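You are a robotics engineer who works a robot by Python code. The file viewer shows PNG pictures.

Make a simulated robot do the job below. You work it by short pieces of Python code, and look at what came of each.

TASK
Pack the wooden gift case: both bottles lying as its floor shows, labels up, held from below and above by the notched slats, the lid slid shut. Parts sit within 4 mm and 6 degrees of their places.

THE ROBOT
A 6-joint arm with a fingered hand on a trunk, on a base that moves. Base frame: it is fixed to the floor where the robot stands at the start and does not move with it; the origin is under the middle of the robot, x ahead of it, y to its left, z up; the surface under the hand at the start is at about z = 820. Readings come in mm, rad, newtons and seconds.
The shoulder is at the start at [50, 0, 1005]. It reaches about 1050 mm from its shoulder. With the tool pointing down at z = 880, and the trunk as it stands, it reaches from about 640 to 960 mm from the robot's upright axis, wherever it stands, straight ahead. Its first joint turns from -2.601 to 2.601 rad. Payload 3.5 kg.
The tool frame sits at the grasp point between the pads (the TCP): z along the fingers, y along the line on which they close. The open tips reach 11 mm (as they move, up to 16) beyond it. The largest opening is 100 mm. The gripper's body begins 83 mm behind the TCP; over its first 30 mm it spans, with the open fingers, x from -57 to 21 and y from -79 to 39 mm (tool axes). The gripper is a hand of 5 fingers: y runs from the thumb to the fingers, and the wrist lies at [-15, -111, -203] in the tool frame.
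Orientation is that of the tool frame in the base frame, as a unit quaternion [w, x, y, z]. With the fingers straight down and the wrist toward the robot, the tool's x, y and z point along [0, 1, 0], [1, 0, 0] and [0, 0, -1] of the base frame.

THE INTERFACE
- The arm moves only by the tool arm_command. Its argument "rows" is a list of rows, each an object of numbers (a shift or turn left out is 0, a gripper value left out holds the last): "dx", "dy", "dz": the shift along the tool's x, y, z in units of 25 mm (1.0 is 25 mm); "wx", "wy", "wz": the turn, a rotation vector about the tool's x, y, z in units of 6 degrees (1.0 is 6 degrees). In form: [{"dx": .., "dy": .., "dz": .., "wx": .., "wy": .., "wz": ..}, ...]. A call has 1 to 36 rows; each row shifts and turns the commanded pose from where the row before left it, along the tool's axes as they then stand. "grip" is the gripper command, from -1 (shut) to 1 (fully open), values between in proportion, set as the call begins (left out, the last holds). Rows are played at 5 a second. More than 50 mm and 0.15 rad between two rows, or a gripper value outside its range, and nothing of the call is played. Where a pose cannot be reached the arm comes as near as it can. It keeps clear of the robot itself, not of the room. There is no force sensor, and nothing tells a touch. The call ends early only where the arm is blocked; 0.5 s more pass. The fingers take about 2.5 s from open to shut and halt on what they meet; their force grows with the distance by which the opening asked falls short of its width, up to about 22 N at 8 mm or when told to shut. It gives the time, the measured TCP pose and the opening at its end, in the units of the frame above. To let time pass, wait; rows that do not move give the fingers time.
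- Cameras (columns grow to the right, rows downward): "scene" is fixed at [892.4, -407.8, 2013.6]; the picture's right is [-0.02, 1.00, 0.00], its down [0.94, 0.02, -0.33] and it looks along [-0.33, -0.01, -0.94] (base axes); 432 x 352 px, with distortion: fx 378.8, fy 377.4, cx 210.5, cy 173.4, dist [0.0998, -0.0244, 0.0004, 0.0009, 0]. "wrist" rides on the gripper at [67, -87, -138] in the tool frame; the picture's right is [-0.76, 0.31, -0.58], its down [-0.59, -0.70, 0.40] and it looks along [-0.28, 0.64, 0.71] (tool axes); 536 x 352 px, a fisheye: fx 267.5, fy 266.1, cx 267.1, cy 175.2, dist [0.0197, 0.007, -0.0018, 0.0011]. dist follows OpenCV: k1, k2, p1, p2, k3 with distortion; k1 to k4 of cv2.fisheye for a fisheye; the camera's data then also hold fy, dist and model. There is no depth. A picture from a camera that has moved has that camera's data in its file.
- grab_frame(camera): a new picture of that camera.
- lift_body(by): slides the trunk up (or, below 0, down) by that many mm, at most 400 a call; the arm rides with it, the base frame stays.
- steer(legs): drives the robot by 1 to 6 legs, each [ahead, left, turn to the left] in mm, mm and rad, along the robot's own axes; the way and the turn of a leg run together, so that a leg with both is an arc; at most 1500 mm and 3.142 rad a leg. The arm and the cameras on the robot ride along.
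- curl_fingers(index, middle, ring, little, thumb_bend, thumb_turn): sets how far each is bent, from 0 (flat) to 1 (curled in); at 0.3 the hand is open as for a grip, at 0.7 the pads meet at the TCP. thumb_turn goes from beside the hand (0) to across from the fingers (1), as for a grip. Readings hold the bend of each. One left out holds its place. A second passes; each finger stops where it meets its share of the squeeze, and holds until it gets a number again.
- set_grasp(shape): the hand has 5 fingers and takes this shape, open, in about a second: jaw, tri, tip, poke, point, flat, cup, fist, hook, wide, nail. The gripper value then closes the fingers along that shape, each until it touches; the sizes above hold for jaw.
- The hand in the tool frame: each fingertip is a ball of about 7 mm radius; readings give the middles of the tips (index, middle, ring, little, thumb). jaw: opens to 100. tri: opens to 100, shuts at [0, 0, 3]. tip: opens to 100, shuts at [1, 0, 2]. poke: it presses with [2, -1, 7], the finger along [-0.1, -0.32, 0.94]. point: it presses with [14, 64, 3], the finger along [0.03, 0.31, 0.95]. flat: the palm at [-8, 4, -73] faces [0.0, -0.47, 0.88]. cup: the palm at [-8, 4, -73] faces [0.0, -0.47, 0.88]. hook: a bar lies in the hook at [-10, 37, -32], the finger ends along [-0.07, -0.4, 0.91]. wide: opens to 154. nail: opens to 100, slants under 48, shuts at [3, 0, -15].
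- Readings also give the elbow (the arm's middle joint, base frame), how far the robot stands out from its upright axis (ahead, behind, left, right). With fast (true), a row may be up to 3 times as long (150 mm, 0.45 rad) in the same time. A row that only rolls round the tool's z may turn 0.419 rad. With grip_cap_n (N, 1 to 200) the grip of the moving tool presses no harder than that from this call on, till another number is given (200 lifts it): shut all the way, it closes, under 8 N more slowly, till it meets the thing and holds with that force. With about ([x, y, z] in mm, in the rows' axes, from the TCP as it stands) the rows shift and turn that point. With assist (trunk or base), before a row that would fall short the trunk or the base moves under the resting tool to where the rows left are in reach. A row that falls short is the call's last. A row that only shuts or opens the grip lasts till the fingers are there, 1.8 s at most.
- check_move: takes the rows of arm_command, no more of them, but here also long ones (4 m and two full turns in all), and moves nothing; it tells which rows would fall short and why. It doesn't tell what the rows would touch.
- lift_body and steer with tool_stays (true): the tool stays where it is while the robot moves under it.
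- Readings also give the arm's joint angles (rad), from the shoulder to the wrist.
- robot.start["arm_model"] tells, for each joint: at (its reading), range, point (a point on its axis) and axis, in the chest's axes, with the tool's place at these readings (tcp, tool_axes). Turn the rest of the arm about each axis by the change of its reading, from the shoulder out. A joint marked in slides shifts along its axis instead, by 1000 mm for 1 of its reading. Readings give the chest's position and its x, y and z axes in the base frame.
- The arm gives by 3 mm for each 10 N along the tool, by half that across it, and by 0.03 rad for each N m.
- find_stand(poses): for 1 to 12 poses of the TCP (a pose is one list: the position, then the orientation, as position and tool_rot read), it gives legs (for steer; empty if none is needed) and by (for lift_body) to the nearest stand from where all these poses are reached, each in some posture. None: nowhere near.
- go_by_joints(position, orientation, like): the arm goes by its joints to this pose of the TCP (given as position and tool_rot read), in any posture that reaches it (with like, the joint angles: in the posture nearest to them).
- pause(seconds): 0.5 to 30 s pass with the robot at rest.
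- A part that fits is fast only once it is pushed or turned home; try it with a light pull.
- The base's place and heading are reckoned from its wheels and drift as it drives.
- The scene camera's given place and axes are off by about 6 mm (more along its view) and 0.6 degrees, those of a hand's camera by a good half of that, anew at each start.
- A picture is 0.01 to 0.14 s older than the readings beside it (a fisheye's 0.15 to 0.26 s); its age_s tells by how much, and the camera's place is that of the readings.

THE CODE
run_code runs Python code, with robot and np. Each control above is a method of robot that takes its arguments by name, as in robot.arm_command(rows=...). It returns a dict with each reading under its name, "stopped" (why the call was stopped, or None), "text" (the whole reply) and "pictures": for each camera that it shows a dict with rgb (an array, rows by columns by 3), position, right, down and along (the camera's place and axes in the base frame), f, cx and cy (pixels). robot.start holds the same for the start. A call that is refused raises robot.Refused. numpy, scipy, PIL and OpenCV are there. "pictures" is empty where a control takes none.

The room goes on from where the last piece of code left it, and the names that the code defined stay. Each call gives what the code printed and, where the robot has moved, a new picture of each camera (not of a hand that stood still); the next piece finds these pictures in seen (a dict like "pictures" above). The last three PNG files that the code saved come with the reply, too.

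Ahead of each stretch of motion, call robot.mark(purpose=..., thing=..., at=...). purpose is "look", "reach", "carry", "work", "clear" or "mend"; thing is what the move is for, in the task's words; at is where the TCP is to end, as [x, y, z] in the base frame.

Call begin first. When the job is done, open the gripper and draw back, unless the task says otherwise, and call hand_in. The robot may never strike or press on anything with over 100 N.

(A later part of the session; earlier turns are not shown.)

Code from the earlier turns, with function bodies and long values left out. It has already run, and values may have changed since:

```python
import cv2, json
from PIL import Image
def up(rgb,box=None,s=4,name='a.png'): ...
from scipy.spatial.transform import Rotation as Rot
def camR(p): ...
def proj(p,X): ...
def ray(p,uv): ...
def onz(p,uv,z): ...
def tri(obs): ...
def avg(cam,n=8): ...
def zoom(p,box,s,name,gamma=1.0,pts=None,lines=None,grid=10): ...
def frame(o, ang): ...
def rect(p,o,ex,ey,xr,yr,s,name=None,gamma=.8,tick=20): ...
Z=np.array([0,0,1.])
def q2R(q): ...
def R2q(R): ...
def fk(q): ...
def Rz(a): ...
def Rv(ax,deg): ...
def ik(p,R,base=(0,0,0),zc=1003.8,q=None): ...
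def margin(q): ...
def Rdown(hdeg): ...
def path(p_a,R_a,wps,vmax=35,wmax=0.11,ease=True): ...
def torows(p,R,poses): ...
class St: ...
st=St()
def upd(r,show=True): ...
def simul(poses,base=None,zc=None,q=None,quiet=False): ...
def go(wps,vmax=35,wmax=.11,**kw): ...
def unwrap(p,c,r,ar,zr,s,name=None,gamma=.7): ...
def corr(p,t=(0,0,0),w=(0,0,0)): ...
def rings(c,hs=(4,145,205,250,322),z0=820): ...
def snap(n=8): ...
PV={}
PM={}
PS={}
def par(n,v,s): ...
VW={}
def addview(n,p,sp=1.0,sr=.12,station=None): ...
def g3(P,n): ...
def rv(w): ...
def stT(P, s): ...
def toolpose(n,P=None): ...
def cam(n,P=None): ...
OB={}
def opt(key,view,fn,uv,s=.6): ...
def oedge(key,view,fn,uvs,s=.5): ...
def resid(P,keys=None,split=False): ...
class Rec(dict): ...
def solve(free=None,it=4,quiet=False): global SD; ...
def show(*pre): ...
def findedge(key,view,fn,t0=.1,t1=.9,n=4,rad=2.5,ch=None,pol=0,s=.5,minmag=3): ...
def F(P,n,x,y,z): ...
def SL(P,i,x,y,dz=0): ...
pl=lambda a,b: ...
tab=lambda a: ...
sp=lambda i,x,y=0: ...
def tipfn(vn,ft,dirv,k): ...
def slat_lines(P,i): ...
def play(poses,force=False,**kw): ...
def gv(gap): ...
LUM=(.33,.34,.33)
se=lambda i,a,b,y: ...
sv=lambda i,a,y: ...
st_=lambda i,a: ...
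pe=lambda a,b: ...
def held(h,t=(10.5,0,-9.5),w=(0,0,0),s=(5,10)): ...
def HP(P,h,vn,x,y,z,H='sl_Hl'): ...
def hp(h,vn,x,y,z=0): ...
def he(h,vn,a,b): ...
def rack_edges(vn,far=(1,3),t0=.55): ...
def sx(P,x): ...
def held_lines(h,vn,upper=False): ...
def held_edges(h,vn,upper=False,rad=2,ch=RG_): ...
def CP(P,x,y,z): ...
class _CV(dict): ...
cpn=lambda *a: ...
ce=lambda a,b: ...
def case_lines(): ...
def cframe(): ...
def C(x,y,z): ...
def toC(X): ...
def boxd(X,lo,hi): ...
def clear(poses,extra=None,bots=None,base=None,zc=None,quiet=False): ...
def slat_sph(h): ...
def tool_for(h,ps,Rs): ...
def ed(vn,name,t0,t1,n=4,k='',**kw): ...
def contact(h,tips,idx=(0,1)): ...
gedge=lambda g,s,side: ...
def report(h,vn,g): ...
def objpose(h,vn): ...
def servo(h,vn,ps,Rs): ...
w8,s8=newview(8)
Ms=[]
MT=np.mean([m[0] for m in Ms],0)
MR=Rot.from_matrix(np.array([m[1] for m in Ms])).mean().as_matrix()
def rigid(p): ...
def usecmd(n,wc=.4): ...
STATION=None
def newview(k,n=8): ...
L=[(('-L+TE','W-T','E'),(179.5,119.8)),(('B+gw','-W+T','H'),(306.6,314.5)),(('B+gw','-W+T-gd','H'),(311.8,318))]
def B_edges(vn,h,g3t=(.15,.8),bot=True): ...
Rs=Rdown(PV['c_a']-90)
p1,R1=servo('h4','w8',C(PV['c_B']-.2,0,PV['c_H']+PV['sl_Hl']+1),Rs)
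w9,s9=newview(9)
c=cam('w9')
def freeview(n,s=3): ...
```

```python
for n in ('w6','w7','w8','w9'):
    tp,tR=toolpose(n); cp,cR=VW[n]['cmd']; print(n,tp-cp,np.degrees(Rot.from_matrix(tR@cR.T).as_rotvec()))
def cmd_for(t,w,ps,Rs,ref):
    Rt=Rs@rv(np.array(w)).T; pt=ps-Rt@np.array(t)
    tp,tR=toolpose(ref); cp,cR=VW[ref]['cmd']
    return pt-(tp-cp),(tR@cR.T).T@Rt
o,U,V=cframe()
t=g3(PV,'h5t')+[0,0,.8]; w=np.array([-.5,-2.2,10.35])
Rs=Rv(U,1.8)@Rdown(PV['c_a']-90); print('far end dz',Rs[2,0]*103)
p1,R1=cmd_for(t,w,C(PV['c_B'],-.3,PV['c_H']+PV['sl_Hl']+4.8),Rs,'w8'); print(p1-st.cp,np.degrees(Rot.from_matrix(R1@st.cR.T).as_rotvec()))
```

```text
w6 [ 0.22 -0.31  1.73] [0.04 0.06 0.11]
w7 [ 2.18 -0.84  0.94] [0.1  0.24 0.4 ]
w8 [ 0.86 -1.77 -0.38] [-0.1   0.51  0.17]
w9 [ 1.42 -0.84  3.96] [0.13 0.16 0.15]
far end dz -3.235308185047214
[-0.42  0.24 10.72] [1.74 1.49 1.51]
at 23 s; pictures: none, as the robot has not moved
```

```python
robot.mark(purpose='mend',thing='lower notched slat',at=list(p1))
r=play([(st.cp+Z*5,st.cR),(p1,R1),(p1,R1)])
w10,s10=newview(10)
def track(src,dst,uv,half=6,rad=8):
    a=VW[src]['rgb'].astype(np.float32); b=VW[dst]['rgb'].astype(np.float32); S4=4
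    T=cv2.resize(cv2.getRectSubPix(a,(2*half+1,2*half+1),tuple(map(float,uv))),None,fx=S4,fy=S4,interpolation=cv2.INTER_CUBIC)
    I=cv2.resize(cv2.getRectSubPix(b,(2*(half+rad)+1,2*(half+rad)+1),tuple(map(float,uv))),None,fx=S4,fy=S4,interpolation=cv2.INTER_CUBIC)
    m=cv2.matchTemplate(I,T,cv2.TM_CCOEFF_NORMED); _,sc,_,l=cv2.minMaxLoc(m); return np.array(uv)+np.array(l)/S4-rad,sc
def follow(h0,v0,h,vn,keys=None,minsc=.9):
    held(h,g3(PV,h0+'t'),g3(PV,h0+'w')); contact(h,VW[vn]['r']['fingertips']); out=[]
    for j,a in enumerate(keys or [('d',-1),('d',1),('a',-1),('Lb',1),('-Lb',-1),('-Lb',1)]):
        uv=proj(cam(v0),HP(PV,h0,v0,*(a+(0,))[:3]))[0]; uv2,sc=track(v0,vn,uv,5); out.append((a,(uv2-uv).round(1).tolist(),round(sc,2)))
        if sc>minsc: opt('%s_%d'%(h,j),vn,hp(h,vn,*a),uv2,.7)
    print(out)
follow('h5','w9','h6','w10'); solve()
for _ in range(2): B_edges('w10','h6'); solve()
show('h5','h6','w10'); report('h6','w10','B')
zoom(cam('w10'),(100,85,370,335),5.5,'c.png',.75,lines=case_lines()+held_lines('h6','w10'),grid=20);
```

```text
t 24.1 stopped None pos [ 444.1 -668.7  992.9] err [ 2.64 -0.1   1.82] rot err deg [0.1  0.21 0.  ] gap 8.4
 q [0.953, 1.566, 0.0, 0.206, -0.478, -1.136, 0.915] chest [-1.1, -0.7, 1199.9] base [-3.2, 2.3, -0.001]
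 tips [[5.0, 10.4, 2.0], [-8.1, 8.6, 3.4], [-22.9, -18.6, -54.9], [-31.9, -17.2, -63.1], [-1.9, -9.3, 2.3]] bend [0.69, 0.68, 1.0, 1.0, 0.68, 1.0]
[(('d', -1), [-4.5, -8.0], 0.45), (('d', 1), [-7.5, -8.0], 0.73), (('a', -1), [7.8, -6.8], 0.86), (('Lb', 1), [-2.5, -3.5], 0.48), (('-Lb', -1), [3.2, -8.0], 0.56), (('-Lb', 1), [-5.0, 4.2], 0.39)]
rms 0.52 worst [('h3sb', np.float64(2.1)), ('w3s1f', np.float64(2.0)), ('h3_7', np.float64(1.8)), ('h2_6', np.float64(1.5)), ('c6_5', np.float64(1.5)), ('mw0_2', np.float64(1.5))]
rms 0.52 worst [('h3sb', np.float64(2.0)), ('w3s1f', np.float64(2.0)), ('h3_7', np.float64(1.8)), ('h2_6', np.float64(1.5)), ('c6_5', np.float64(1.5)), ('mw0_2', np.float64(1.5))]
rms 0.52 worst [('h3sb', np.float64(2.0)), ('w3s1f', np.float64(2.0)), ('h3_7', np.float64(1.8)), ('h2_6', np.float64(1.5)), ('c6_5', np.float64(1.5)), ('mw0_2', np.float64(1.5))]
h5tx=8.82±0.91  h5wx=-1.23±0.46  h5ty=1.51±0.65  h5wy=-1.76±0.54  h5tz=-11.10±1.40  h5wz=10.32±0.34  w10tx=-1.41±0.43  w10wx=-0.03±0.11  w10ty=-0.03±0.46  w10wy=0.02±0.11  w10tz=-1.45±0.43  w10wz=0.05±0.09  h6tx=8.94±3.78  h6wx=-2.90±3.80  h6ty=1.05±1.80  h6wy=-6.72±3.34  h6tz=-10.98±4.94  h6wz=7.97±2.19
('E', 0, 1) [ 3.31 97.6  -4.79]
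('-E', 0, 1) [  -4.6  -108.46   16.51]
('E', 0, 0) [  5.64 102.68  45.3 ]
('-E', 0, 0) [  -2.27 -103.38   66.6 ]
at 24 s; pictures: scene, wrist, c.png
```

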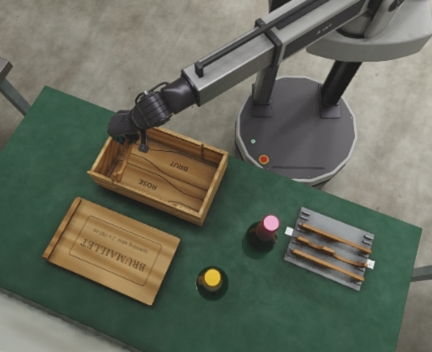

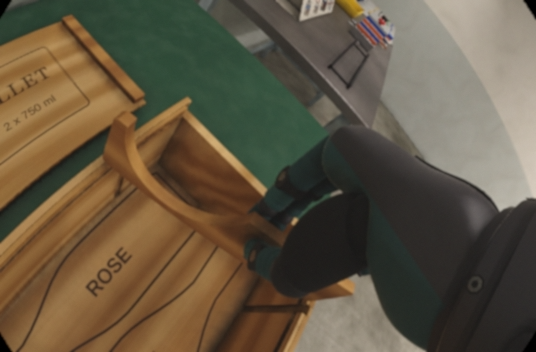

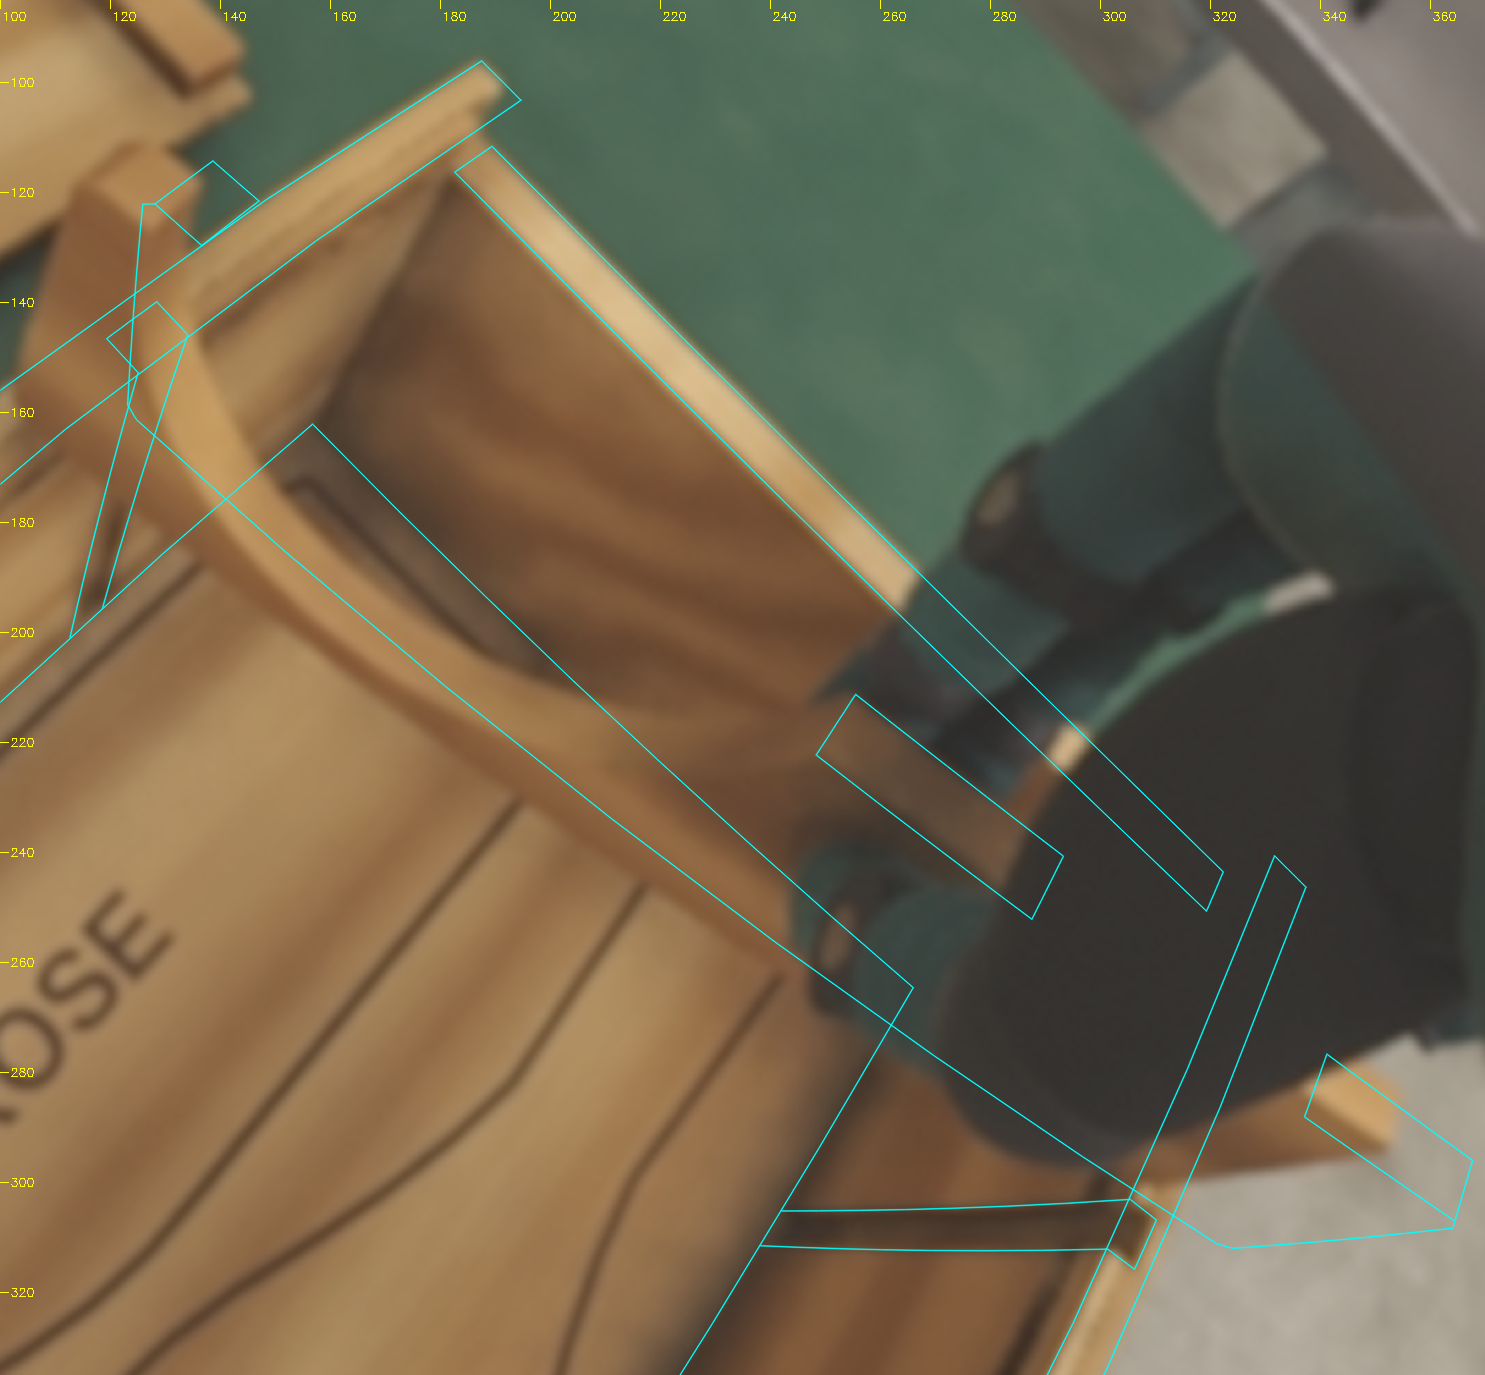

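```python
c=cam('w10')
a=zoom(c,(90,100,160,185),10,'a.png',.8,grid=5)
b=zoom(c,(285,255,365,340),10,'a.png',.8,grid=5)
Image.fromarray(np.hstack([a,b])).save('a.png')
zoom(cam('s10'),(98,140,140,192),20,'b.png',.8,grid=2);
```

```text
at 24 s; pictures: a.png, b.png
```

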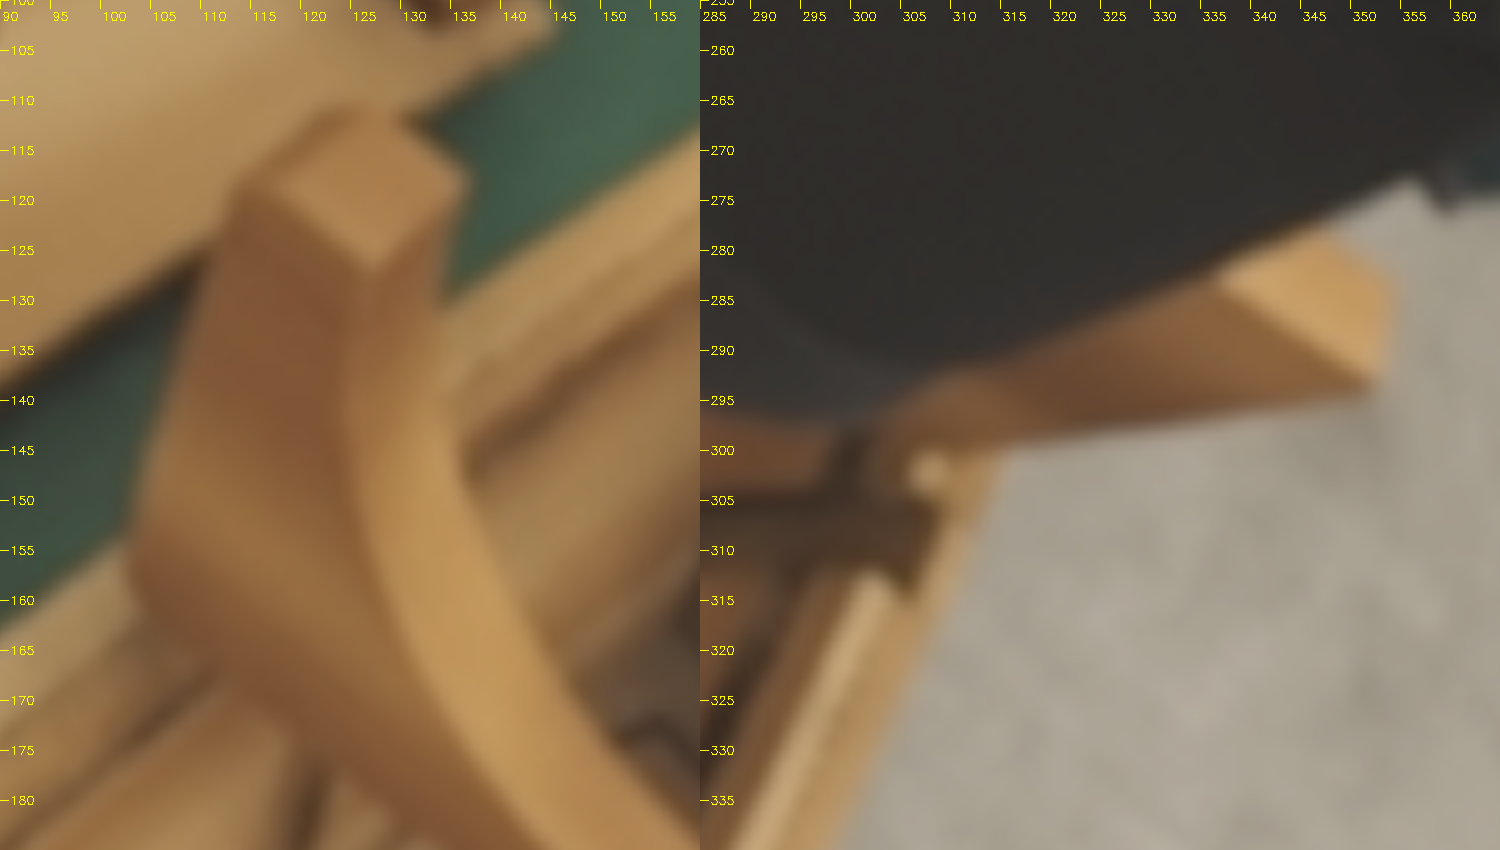

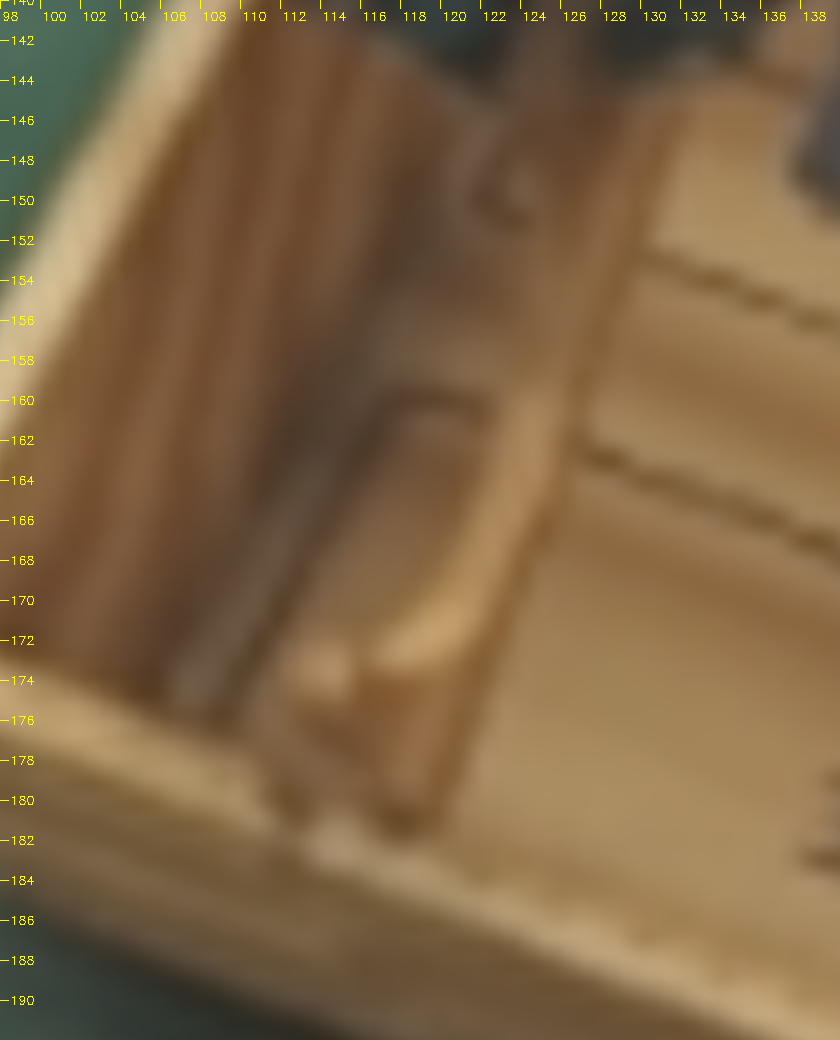

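```python
def drop(pre):
    for k in [k for k in OB if k.startswith(pre)]: OB.pop(k)
drop('h6'); held('h6',g3(PV,'h5t'),(0,-1,2)); contact('h6',w10['r']['fingertips'])
for j,(a,uv) in enumerate([(('d',-1),(127.3,127)),(('d',1),(137.3,118.3)),(('Lb',-1),(116.8,119)),(('Lb',1),(127.5,110.7)),(('-Lb',-1),(352.8,293.3)),(('-Lb',1),(355,282.7)),(('E',-1,.96),(102.3,157))]): opt('h6_%d'%j,'w10',hp('h6','w10',*a),uv,.8)
opt('h6s0','s10',hp('h6','w10',98.5,0,0),(114.1,173.7),.5)
solve()
for _ in range(2): B_edges('w10','h6',(.15,.6)); drop('h6tn'); drop('h6b3'); solve()
show('h6','w10'); report('h6','w10','B')
Rs=Rv(U,1.8)@Rdown(PV['c_a']-90)
p1,R1=servo('h6','w10',C(PV['c_B'],-.5,PV['c_H']+PV['sl_Hl']+6),Rs); print(p1-st.cp,np.degrees(Rot.from_matrix(R1@st.cR.T).as_rotvec()))
zoom(cam('w10'),(90,85,370,335),5.5,'c.png',.75,lines=case_lines()+held_lines('h6','w10'),grid=20);
```

```text
rms 0.52 worst [('h3sb', np.float64(2.1)), ('w3s1f', np.float64(2.0)), ('h3_7', np.float64(1.8)), ('h2_6', np.float64(1.5)), ('mw0_2', np.float64(1.5)), ('c6_5', np.float64(1.5))]
rms 0.52 worst [('h3sb', np.float64(2.1)), ('w3s1f', np.float64(2.0)), ('h3_7', np.float64(1.9)), ('h2_6', np.float64(1.6)), ('mw2_4', np.float64(1.5)), ('c6_5', np.float64(1.5))]
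rms 0.52 worst [('h3sb', np.float64(2.1)), ('w3s1f', np.float64(2.0)), ('h3_7', np.float64(1.9)), ('h2_6', np.float64(1.6)), ('mw2_4', np.float64(1.5)), ('c6_5', np.float64(1.5))]
w10tx=-1.45±0.43  w10wx=-0.02±0.11  w10ty=-0.07±0.46  w10wy=0.02±0.11  w10tz=-1.50±0.43  w10wz=0.03±0.09  h6tx=9.23±0.80  h6wx=2.64±0.50  h6ty=1.18±0.65  h6wy=2.16±0.44  h6tz=-11.17±1.38  h6wz=0.40±0.29
('E', 0, 1) [ 22.56 103.91  10.96]
('-E', 0, 1) [ -12.51 -100.14    0.6 ]
('E', 0, 0) [ 19.07 101.95  61.36]
('-E', 0, 0) [ -16.  -102.1   51. ]
[-1.38 -0.17  1.1 ] [-2.12  5.45 -9.78]
at 24 s; pictures: c.png
```

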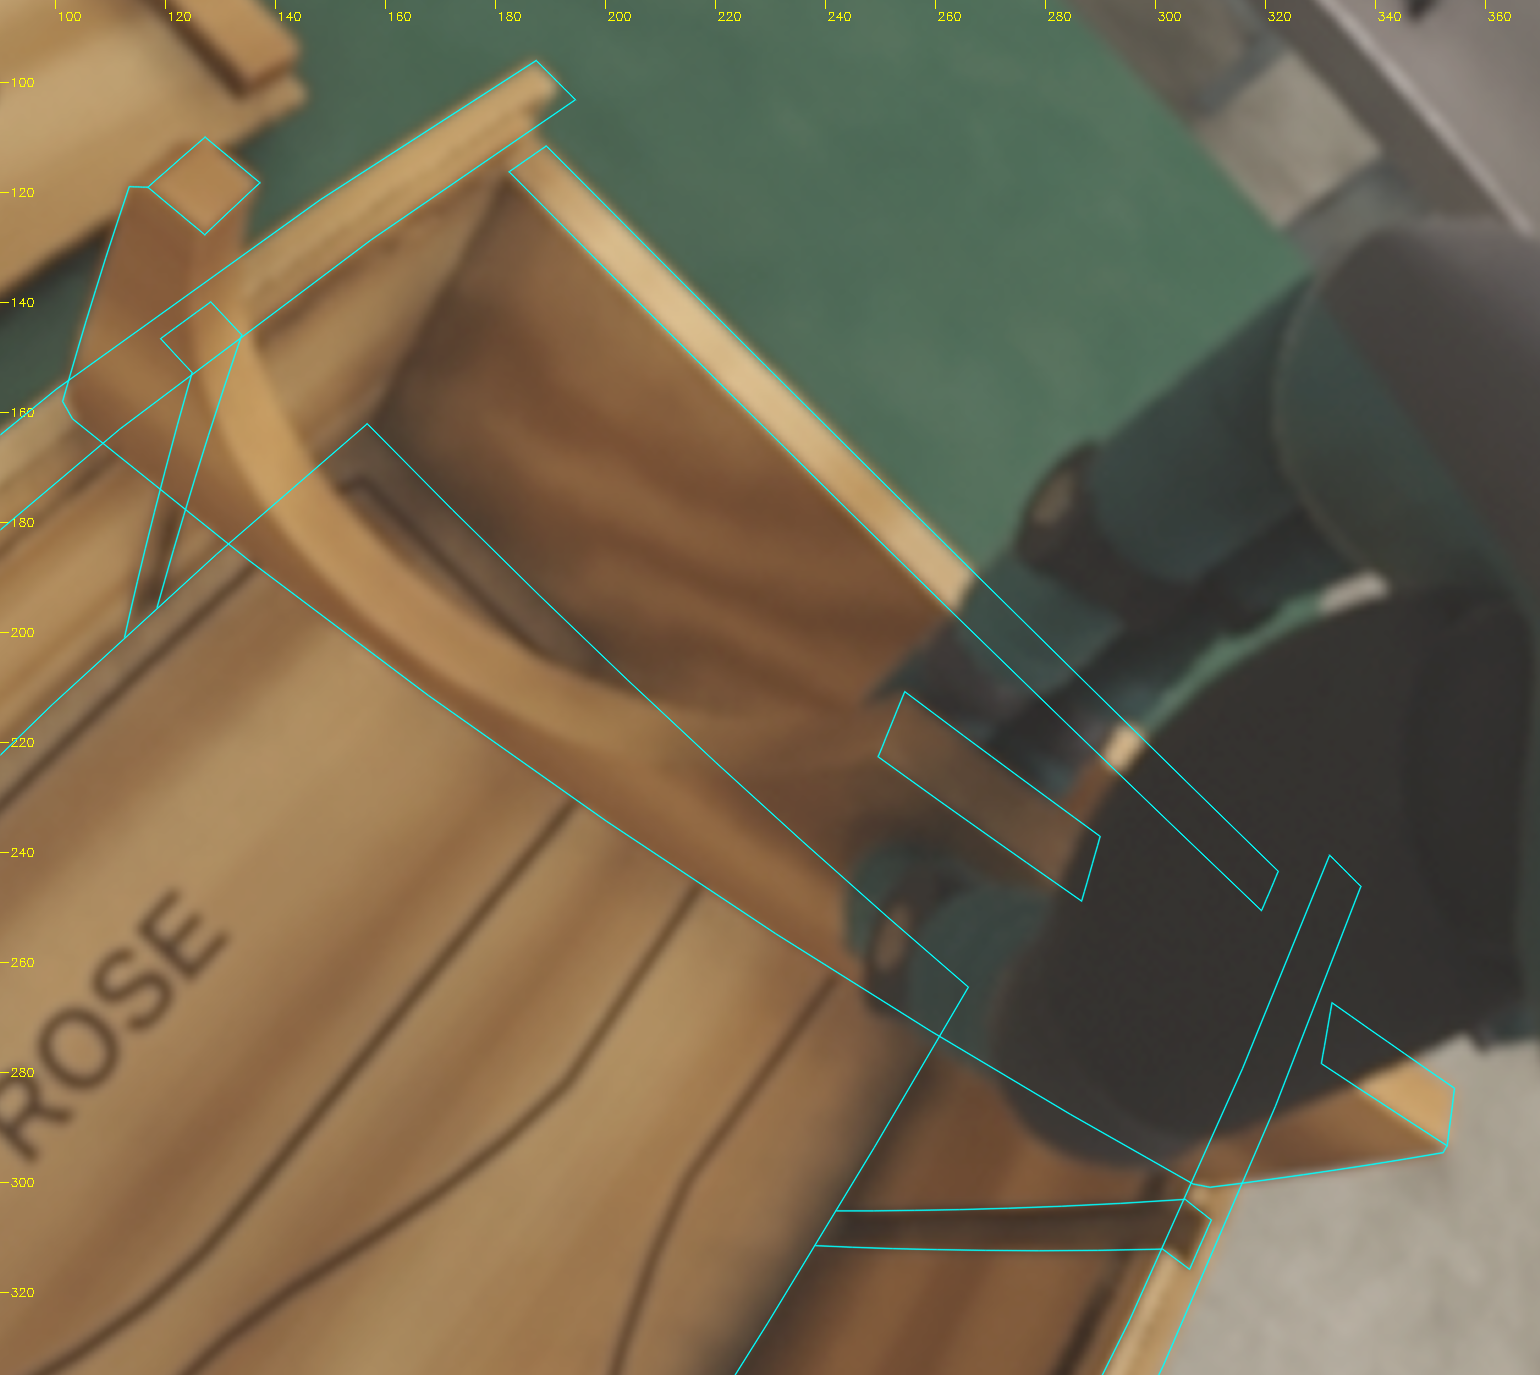

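```python
p1=p1+Z*2
r=play([(st.cp+Z*3,st.cR)]+path(st.cp+Z*3,st.cR,[(p1,R1)],10,.06))
w11,s11=newview(11)
def ends(vn,name='a.png',b1=(90,95,160,180),b2=(290,255,370,340)):
    c=cam(vn); a=zoom(c,b1,10,name,.8,grid=5); b=zoom(c,b2,10,name,.8,grid=5); Image.fromarray(np.hstack([a,b])).save(name)
ends('w11')
follow('h6','w10','h7','w11',[('d',-1),('d',1),('Lb',1),('-Lb',-1),('-Lb',1)])
zoom(cam('w11'),(90,85,370,335),5.5,'c.png',.75,lines=case_lines()+held_lines('h6','w11'),grid=20);
```

```text
t 25.9 stopped None pos [ 441.6 -670.8  994.6] err [ 1.51 -2.04  0.42] rot err deg [-0.07  0.11  0.29] gap 7.9
 q [0.908, 1.56, 0.0, 0.223, -0.644, -1.264, 1.098] chest [-1.0, -0.7, 1199.9] base [-3.2, 2.3, -0.001]
 tips [[6.6, 9.9, 2.9], [-7.0, 9.1, 4.3], [-22.9, -18.6, -54.9], [-31.9, -17.2, -63.1], [-0.1, -10.0, 2.5]] bend [0.68, 0.69, 1.0, 1.0, 0.68, 1.0]
[(('d', -1), [-0.8, -0.8], 0.99), (('d', 1), [-7.2, -3.8], 0.53), (('Lb', 1), [1.5, -6.8], 0.36), (('-Lb', -1), [1.0, 1.5], 0.97), (('-Lb', 1), [1.5, 1.0], 0.86)]
at 26 s; pictures: scene, wrist, a.png, c.png
```

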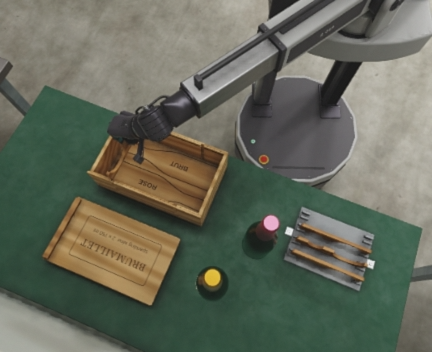

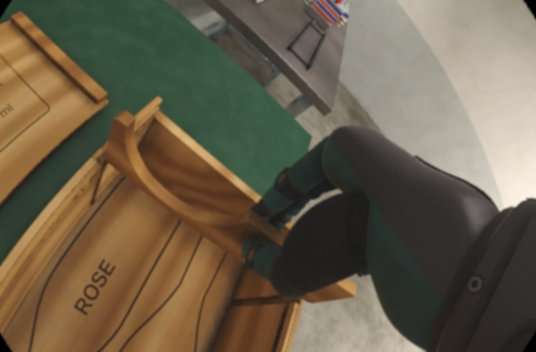

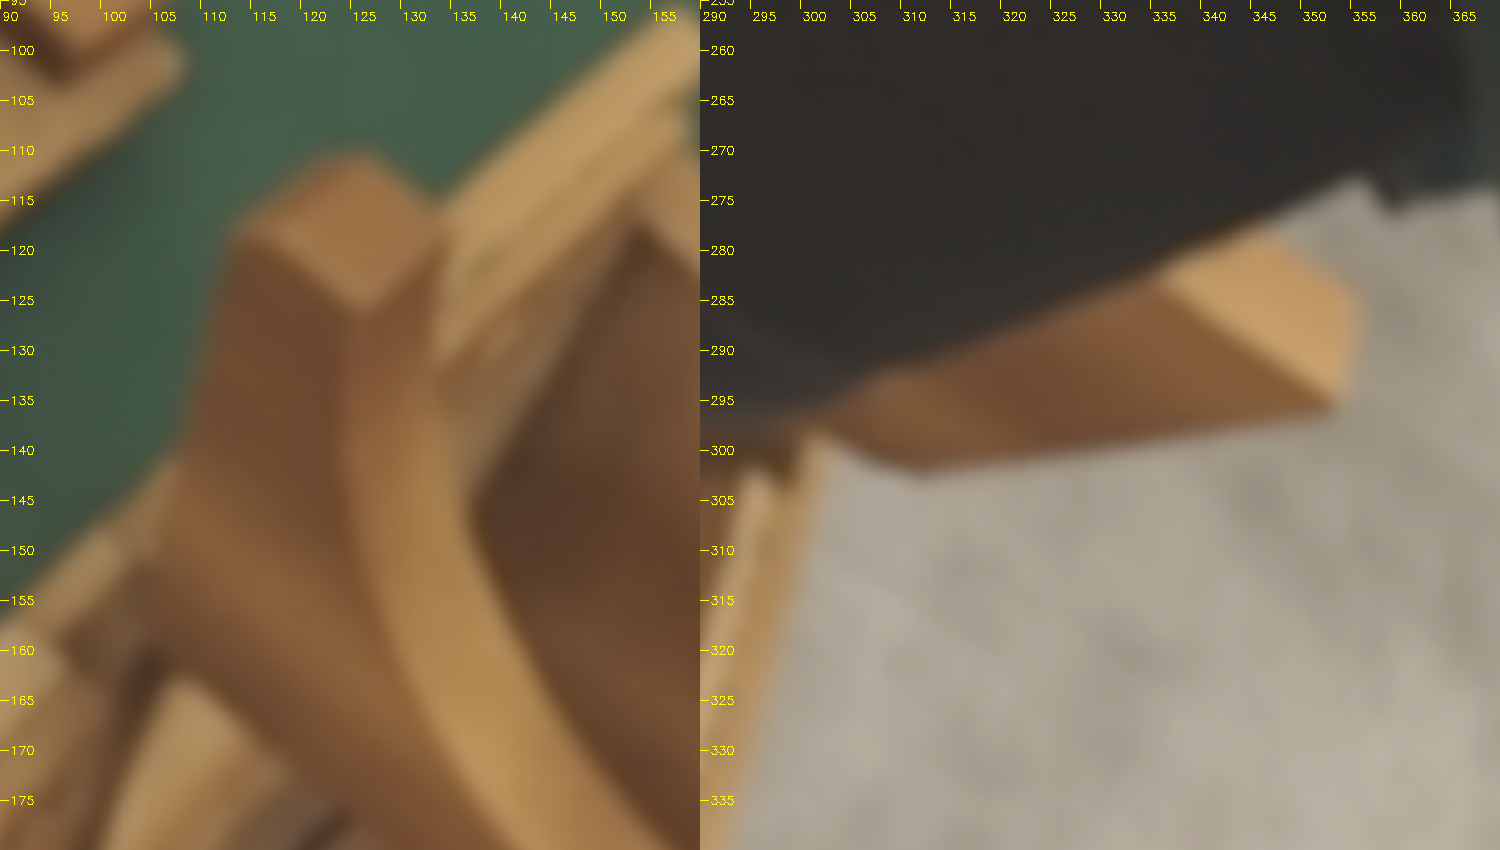

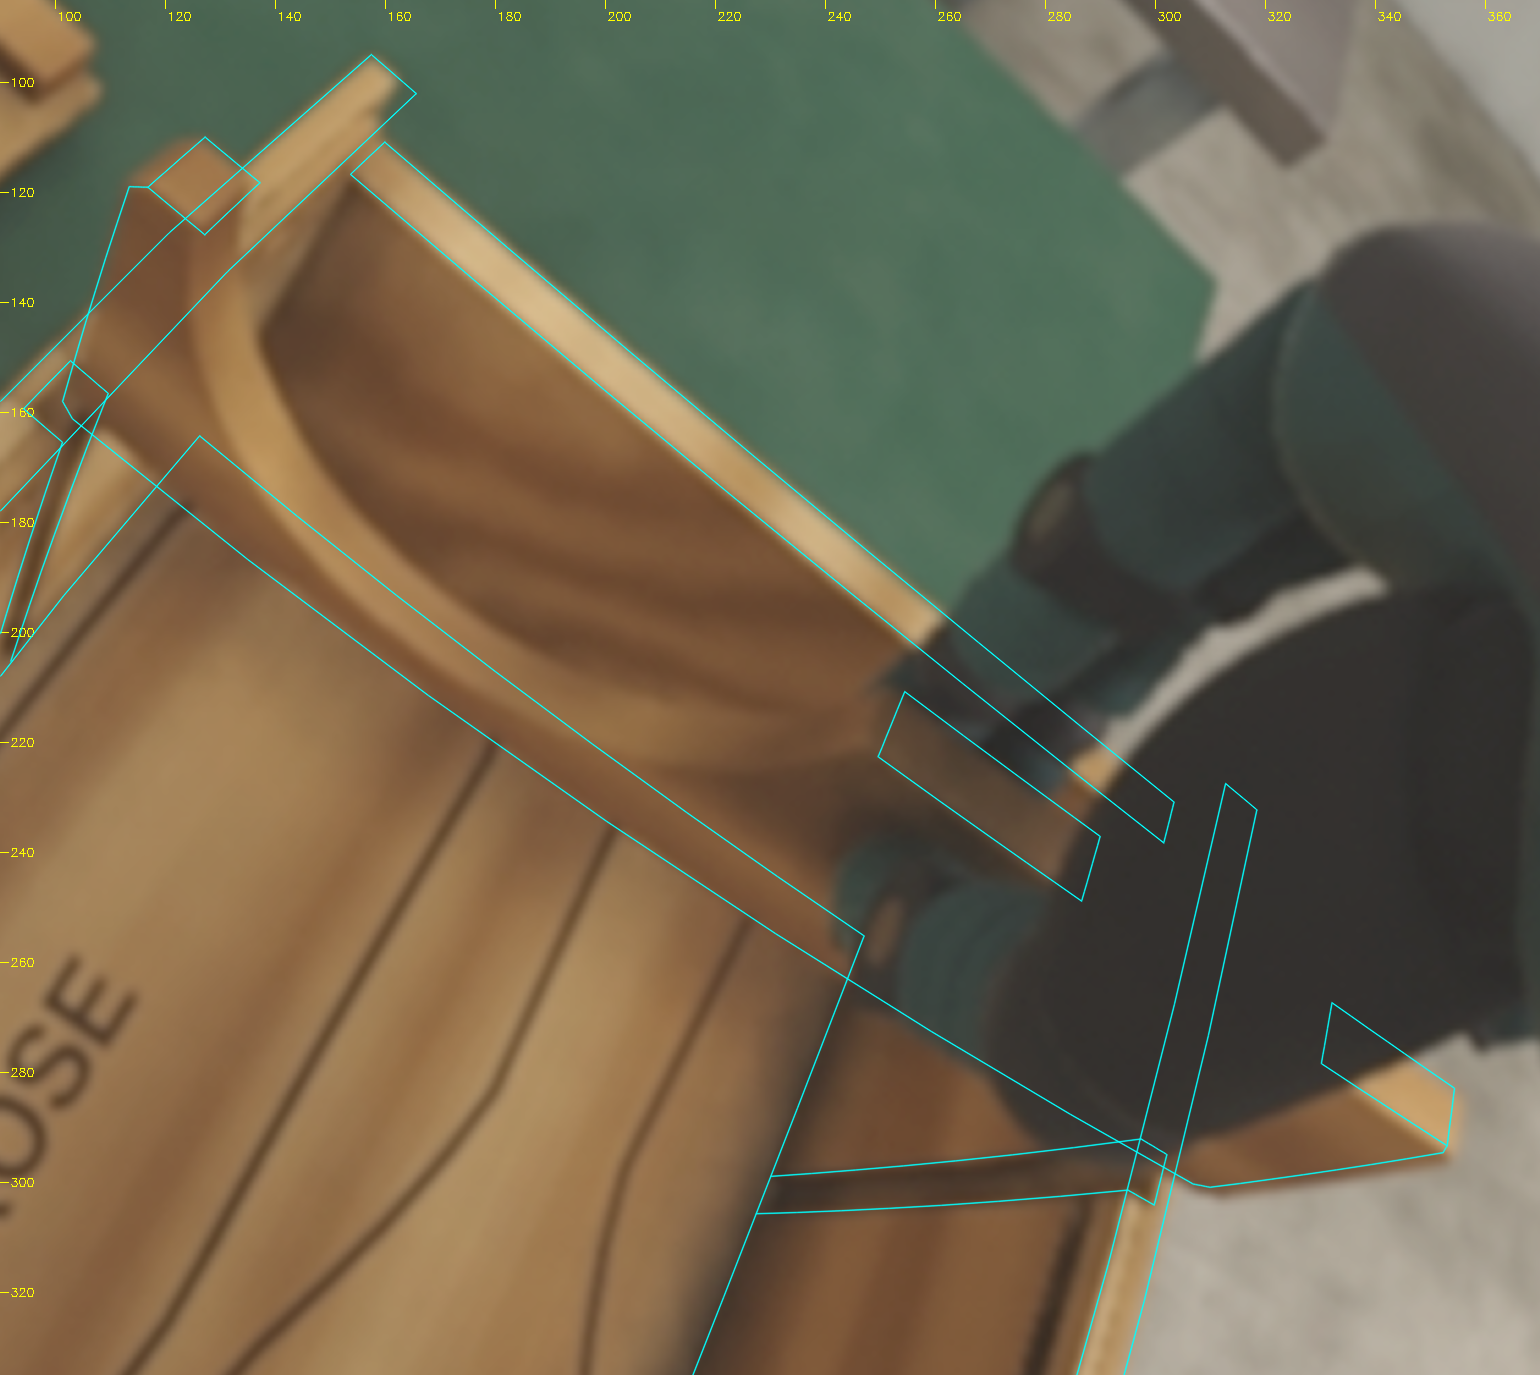

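```python
drop('h7'); held('h7',g3(PV,'h6t'),g3(PV,'h6w')); contact('h7',w11['r']['fingertips'])
for j,(a,uv) in enumerate([(('d',-1),(126.3,126.5)),(('d',1),(136,117.7)),(('Lb',-1),(116,118.3)),(('Lb',1),(126.5,110.3)),(('-Lb',-1),(354,295)),(('-Lb',1),(356.5,284)),(('-Lb',-1,1),(311.5,302.8))]): opt('h7_%d'%j,'w11',hp('h7','w11',*a),uv,.8)
opt('c11_0','w11',cpn('B+gw','-W+T','H'),(294.6,301.7),.7); opt('c11_1','w11',cpn('B+gw','-W+T-gd','H'),(299.4,304.6),.7)
solve()
for _ in range(2): B_edges('w11','h7',(.15,.8)); drop('h7tn'); solve()
show('h6','h7','w11'); report('h7','w11','B')
zoom(cam('w11'),(80,85,370,335),5.3,'c.png',.75,lines=case_lines()+held_lines('h7','w11'),grid=20);
```

```text
rms 0.52 worst [('h3sb', np.float64(2.1)), ('w3s1f', np.float64(2.0)), ('h3_7', np.float64(1.7)), ('mw0_2', np.float64(1.6)), ('c6_5', np.float64(1.5)), ('mw2_4', np.float64(1.4))]
rms 0.51 worst [('h3sb', np.float64(2.1)), ('w3s1f', np.float64(2.0)), ('h7_6', np.float64(1.8)), ('h3_7', np.float64(1.7)), ('mw0_2', np.float64(1.6)), ('c6_5', np.float64(1.5))]
rms 0.51 worst [('h3sb', np.float64(2.1)), ('w3s1f', np.float64(2.0)), ('h7_6', np.float64(1.8)), ('h3_7', np.float64(1.7)), ('mw0_2', np.float64(1.6)), ('c6_5', np.float64(1.5))]
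h6tx=9.14±0.79  h6wx=2.83±0.50  h6ty=1.17±0.65  h6wy=2.19±0.43  h6tz=-11.20±1.34  h6wz=0.36±0.29  w11tx=-0.78±0.43  w11wx=0.03±0.11  w11ty=0.86±0.44  w11wy=0.02±0.11  w11tz=0.26±0.40  w11wz=0.08±0.09  h7tx=11.33±0.89  h7wx=2.73±0.49  h7ty=1.57±0.71  h7wy=-0.47±0.62  h7tz=-10.48±1.39  h7wz=2.17±0.39
('E', 0, 1) [ -4.68 101.31  -0.14]
('-E', 0, 1) [   0.91 -105.3    15.35]
('E', 0, 0) [ -4.58 105.07  49.96]
('-E', 0, 0) [   1.02 -101.54   65.45]
at 26 s; pictures: c.png
```

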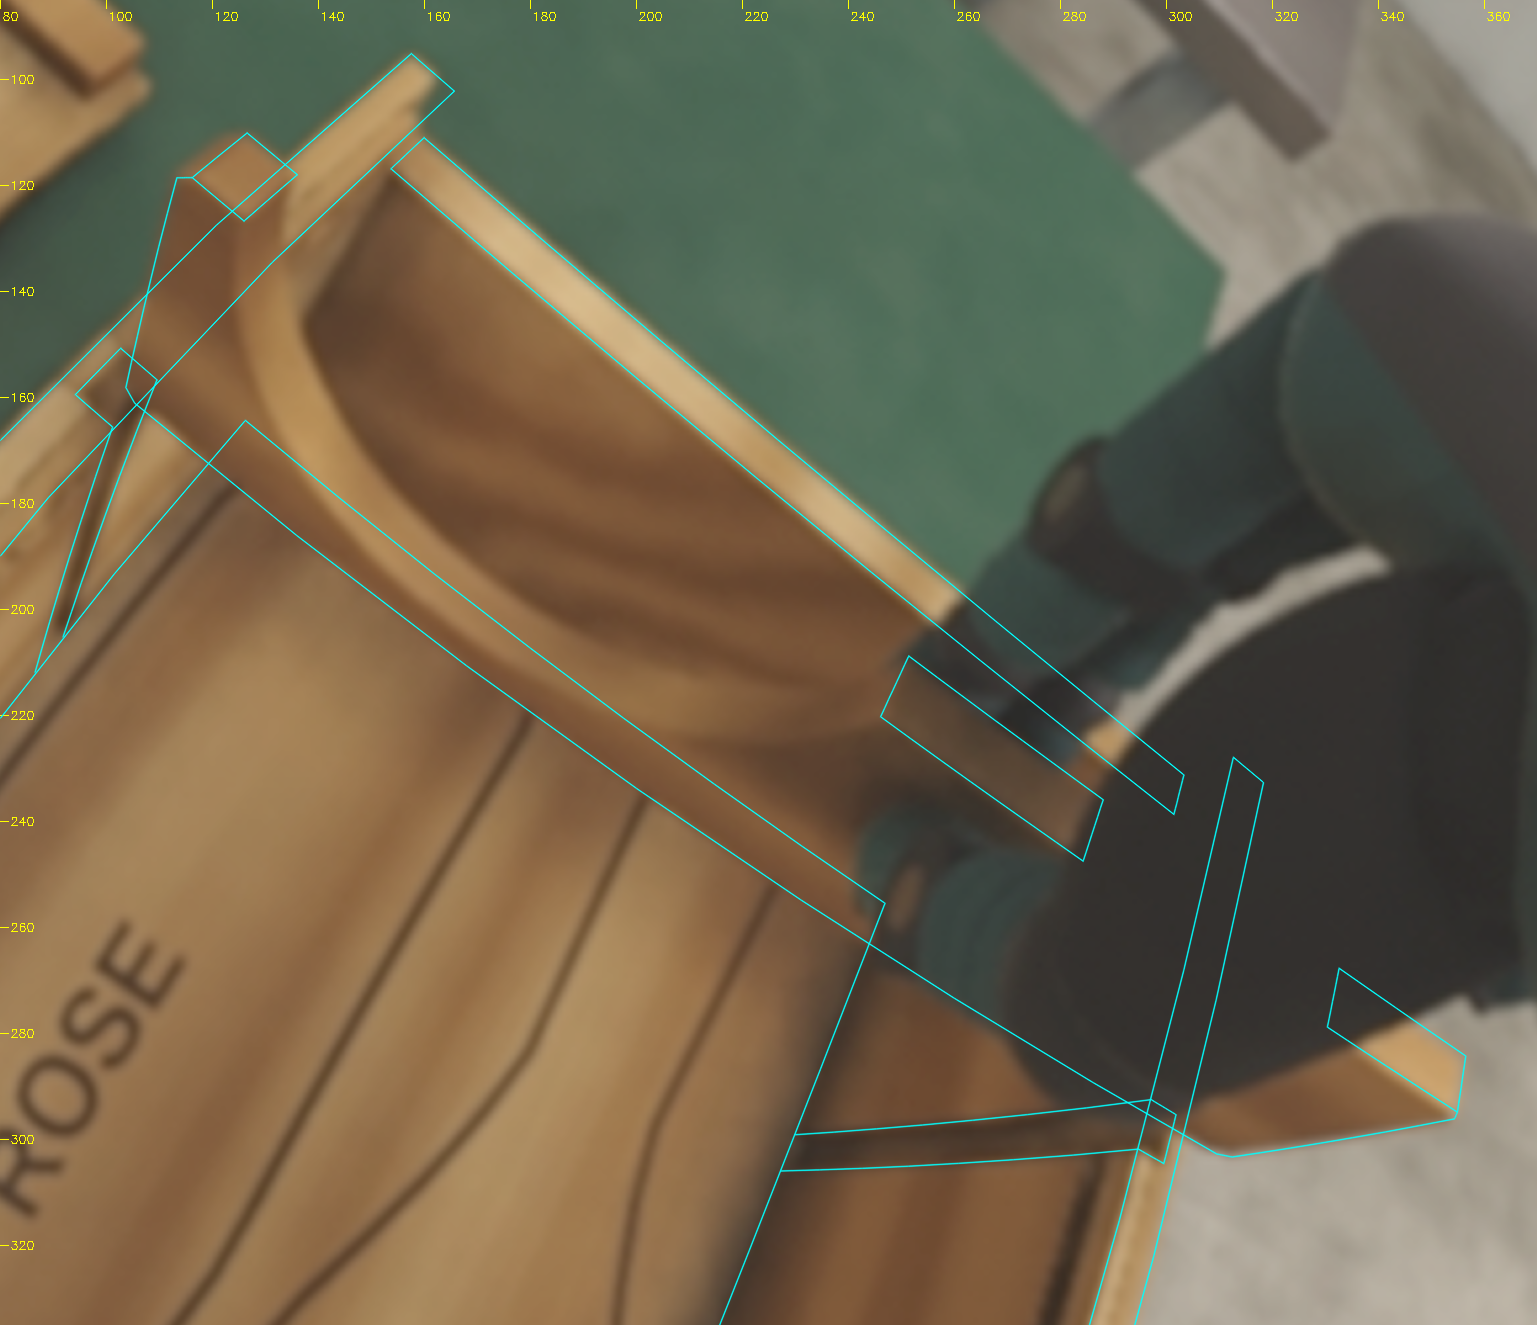

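```python
a=zoom(cam('s11'),(98,150,130,192),22,'a.png',.8,grid=2)
b=zoom(cam('s11'),(98,150,130,192),22,'a.png',.8,grid=2,lines=held_lines('h7','w11'))
Image.fromarray(np.hstack([a,b])).save('a.png')
print(proj(cam('s11'),HP(PV,'h7','w11',98.5,0,0)))
```

```text
[[107.05 172.97]]
at 26 s; pictures: a.png
```

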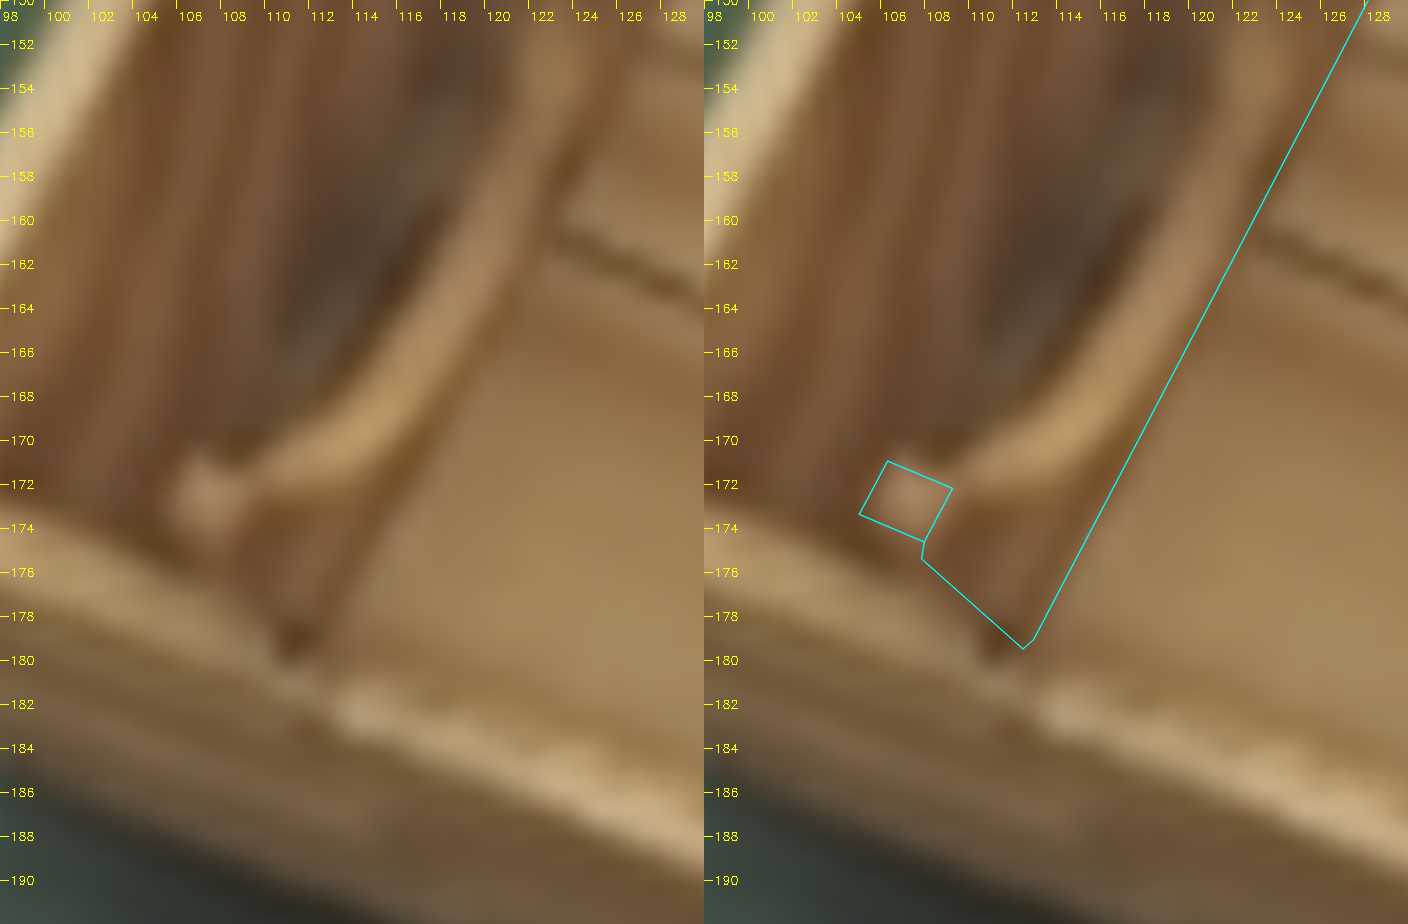

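```python
opt('h7s0','s11',hp('h7','w11',98.5,0,0),(107.4,172.8),.25); solve(); report('h7','w11','B')
def end_target(g,pitch,zfar,sgn=1,du=0,vfar=103.5):
    # slat pose with its +x bottom corner at height zfar over the rim
    o,U,V=cframe(); R=Rv(U*sgn,pitch)@Rdown(PV['c_a']-90*sgn)
    return C(PV['c_'+g]+du,sgn*vfar,PV['c_H']+zfar)-R@np.array([PV['sl_E'],0,PV['sl_Hl']]),R
p1,R1=servo('h7','w11',*end_target('B',3.2,1.5)); print(p1-st.cp,np.degrees(Rot.from_matrix(R1@st.cR.T).as_rotvec()))
r=play([(p1,R1),(p1,R1),(p1-Z*2,R1),(p1-Z*4,R1),(p1-Z*6,R1)])
w12,s12=newview(12)
ends('w12',b1=(85,95,155,180))
zoom(cam('w12'),(80,85,370,335),5.3,'c.png',.75,lines=case_lines()+held_lines('h7','w12'),grid=20);
```

```text
rms 0.52 worst [('h3sb', np.float64(2.2)), ('w3s1f', np.float64(2.0)), ('h7_6', np.float64(1.9)), ('h3_7', np.float64(1.7)), ('mw0_2', np.float64(1.6)), ('c6_5', np.float64(1.5))]
('E', 0, 1) [ -4.04 101.34   0.9 ]
('-E', 0, 1) [   0.71 -105.46   15.08]
('E', 0, 0) [ -3.83 104.78  50.99]
('-E', 0, 0) [   0.92 -102.02   65.17]
[ 1.88  0.63 -0.81] [ 0.04 -0.79  1.29]
t 27.2 stopped None pos [ 442.5 -669.5  989. ] err [ 0.54 -1.36  1.63] rot err deg [-0.04  0.43  0.05] gap 7.0
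 q [0.909, 1.552, 0.0, 0.222, -0.634, -1.241, 1.091] chest [-1.3, -0.6, 1199.9] base [-3.2, 2.3, -0.001]
 tips [[8.4, 11.9, 3.2], [-11.1, 8.3, 2.6], [-22.9, -18.6, -54.9], [-31.9, -17.2, -63.1], [-0.1, -10.0, 2.5]] bend [0.66, 0.7, 1.0, 1.0, 0.68, 1.0]
at 27 s; pictures: scene, wrist, a.png, c.png
```

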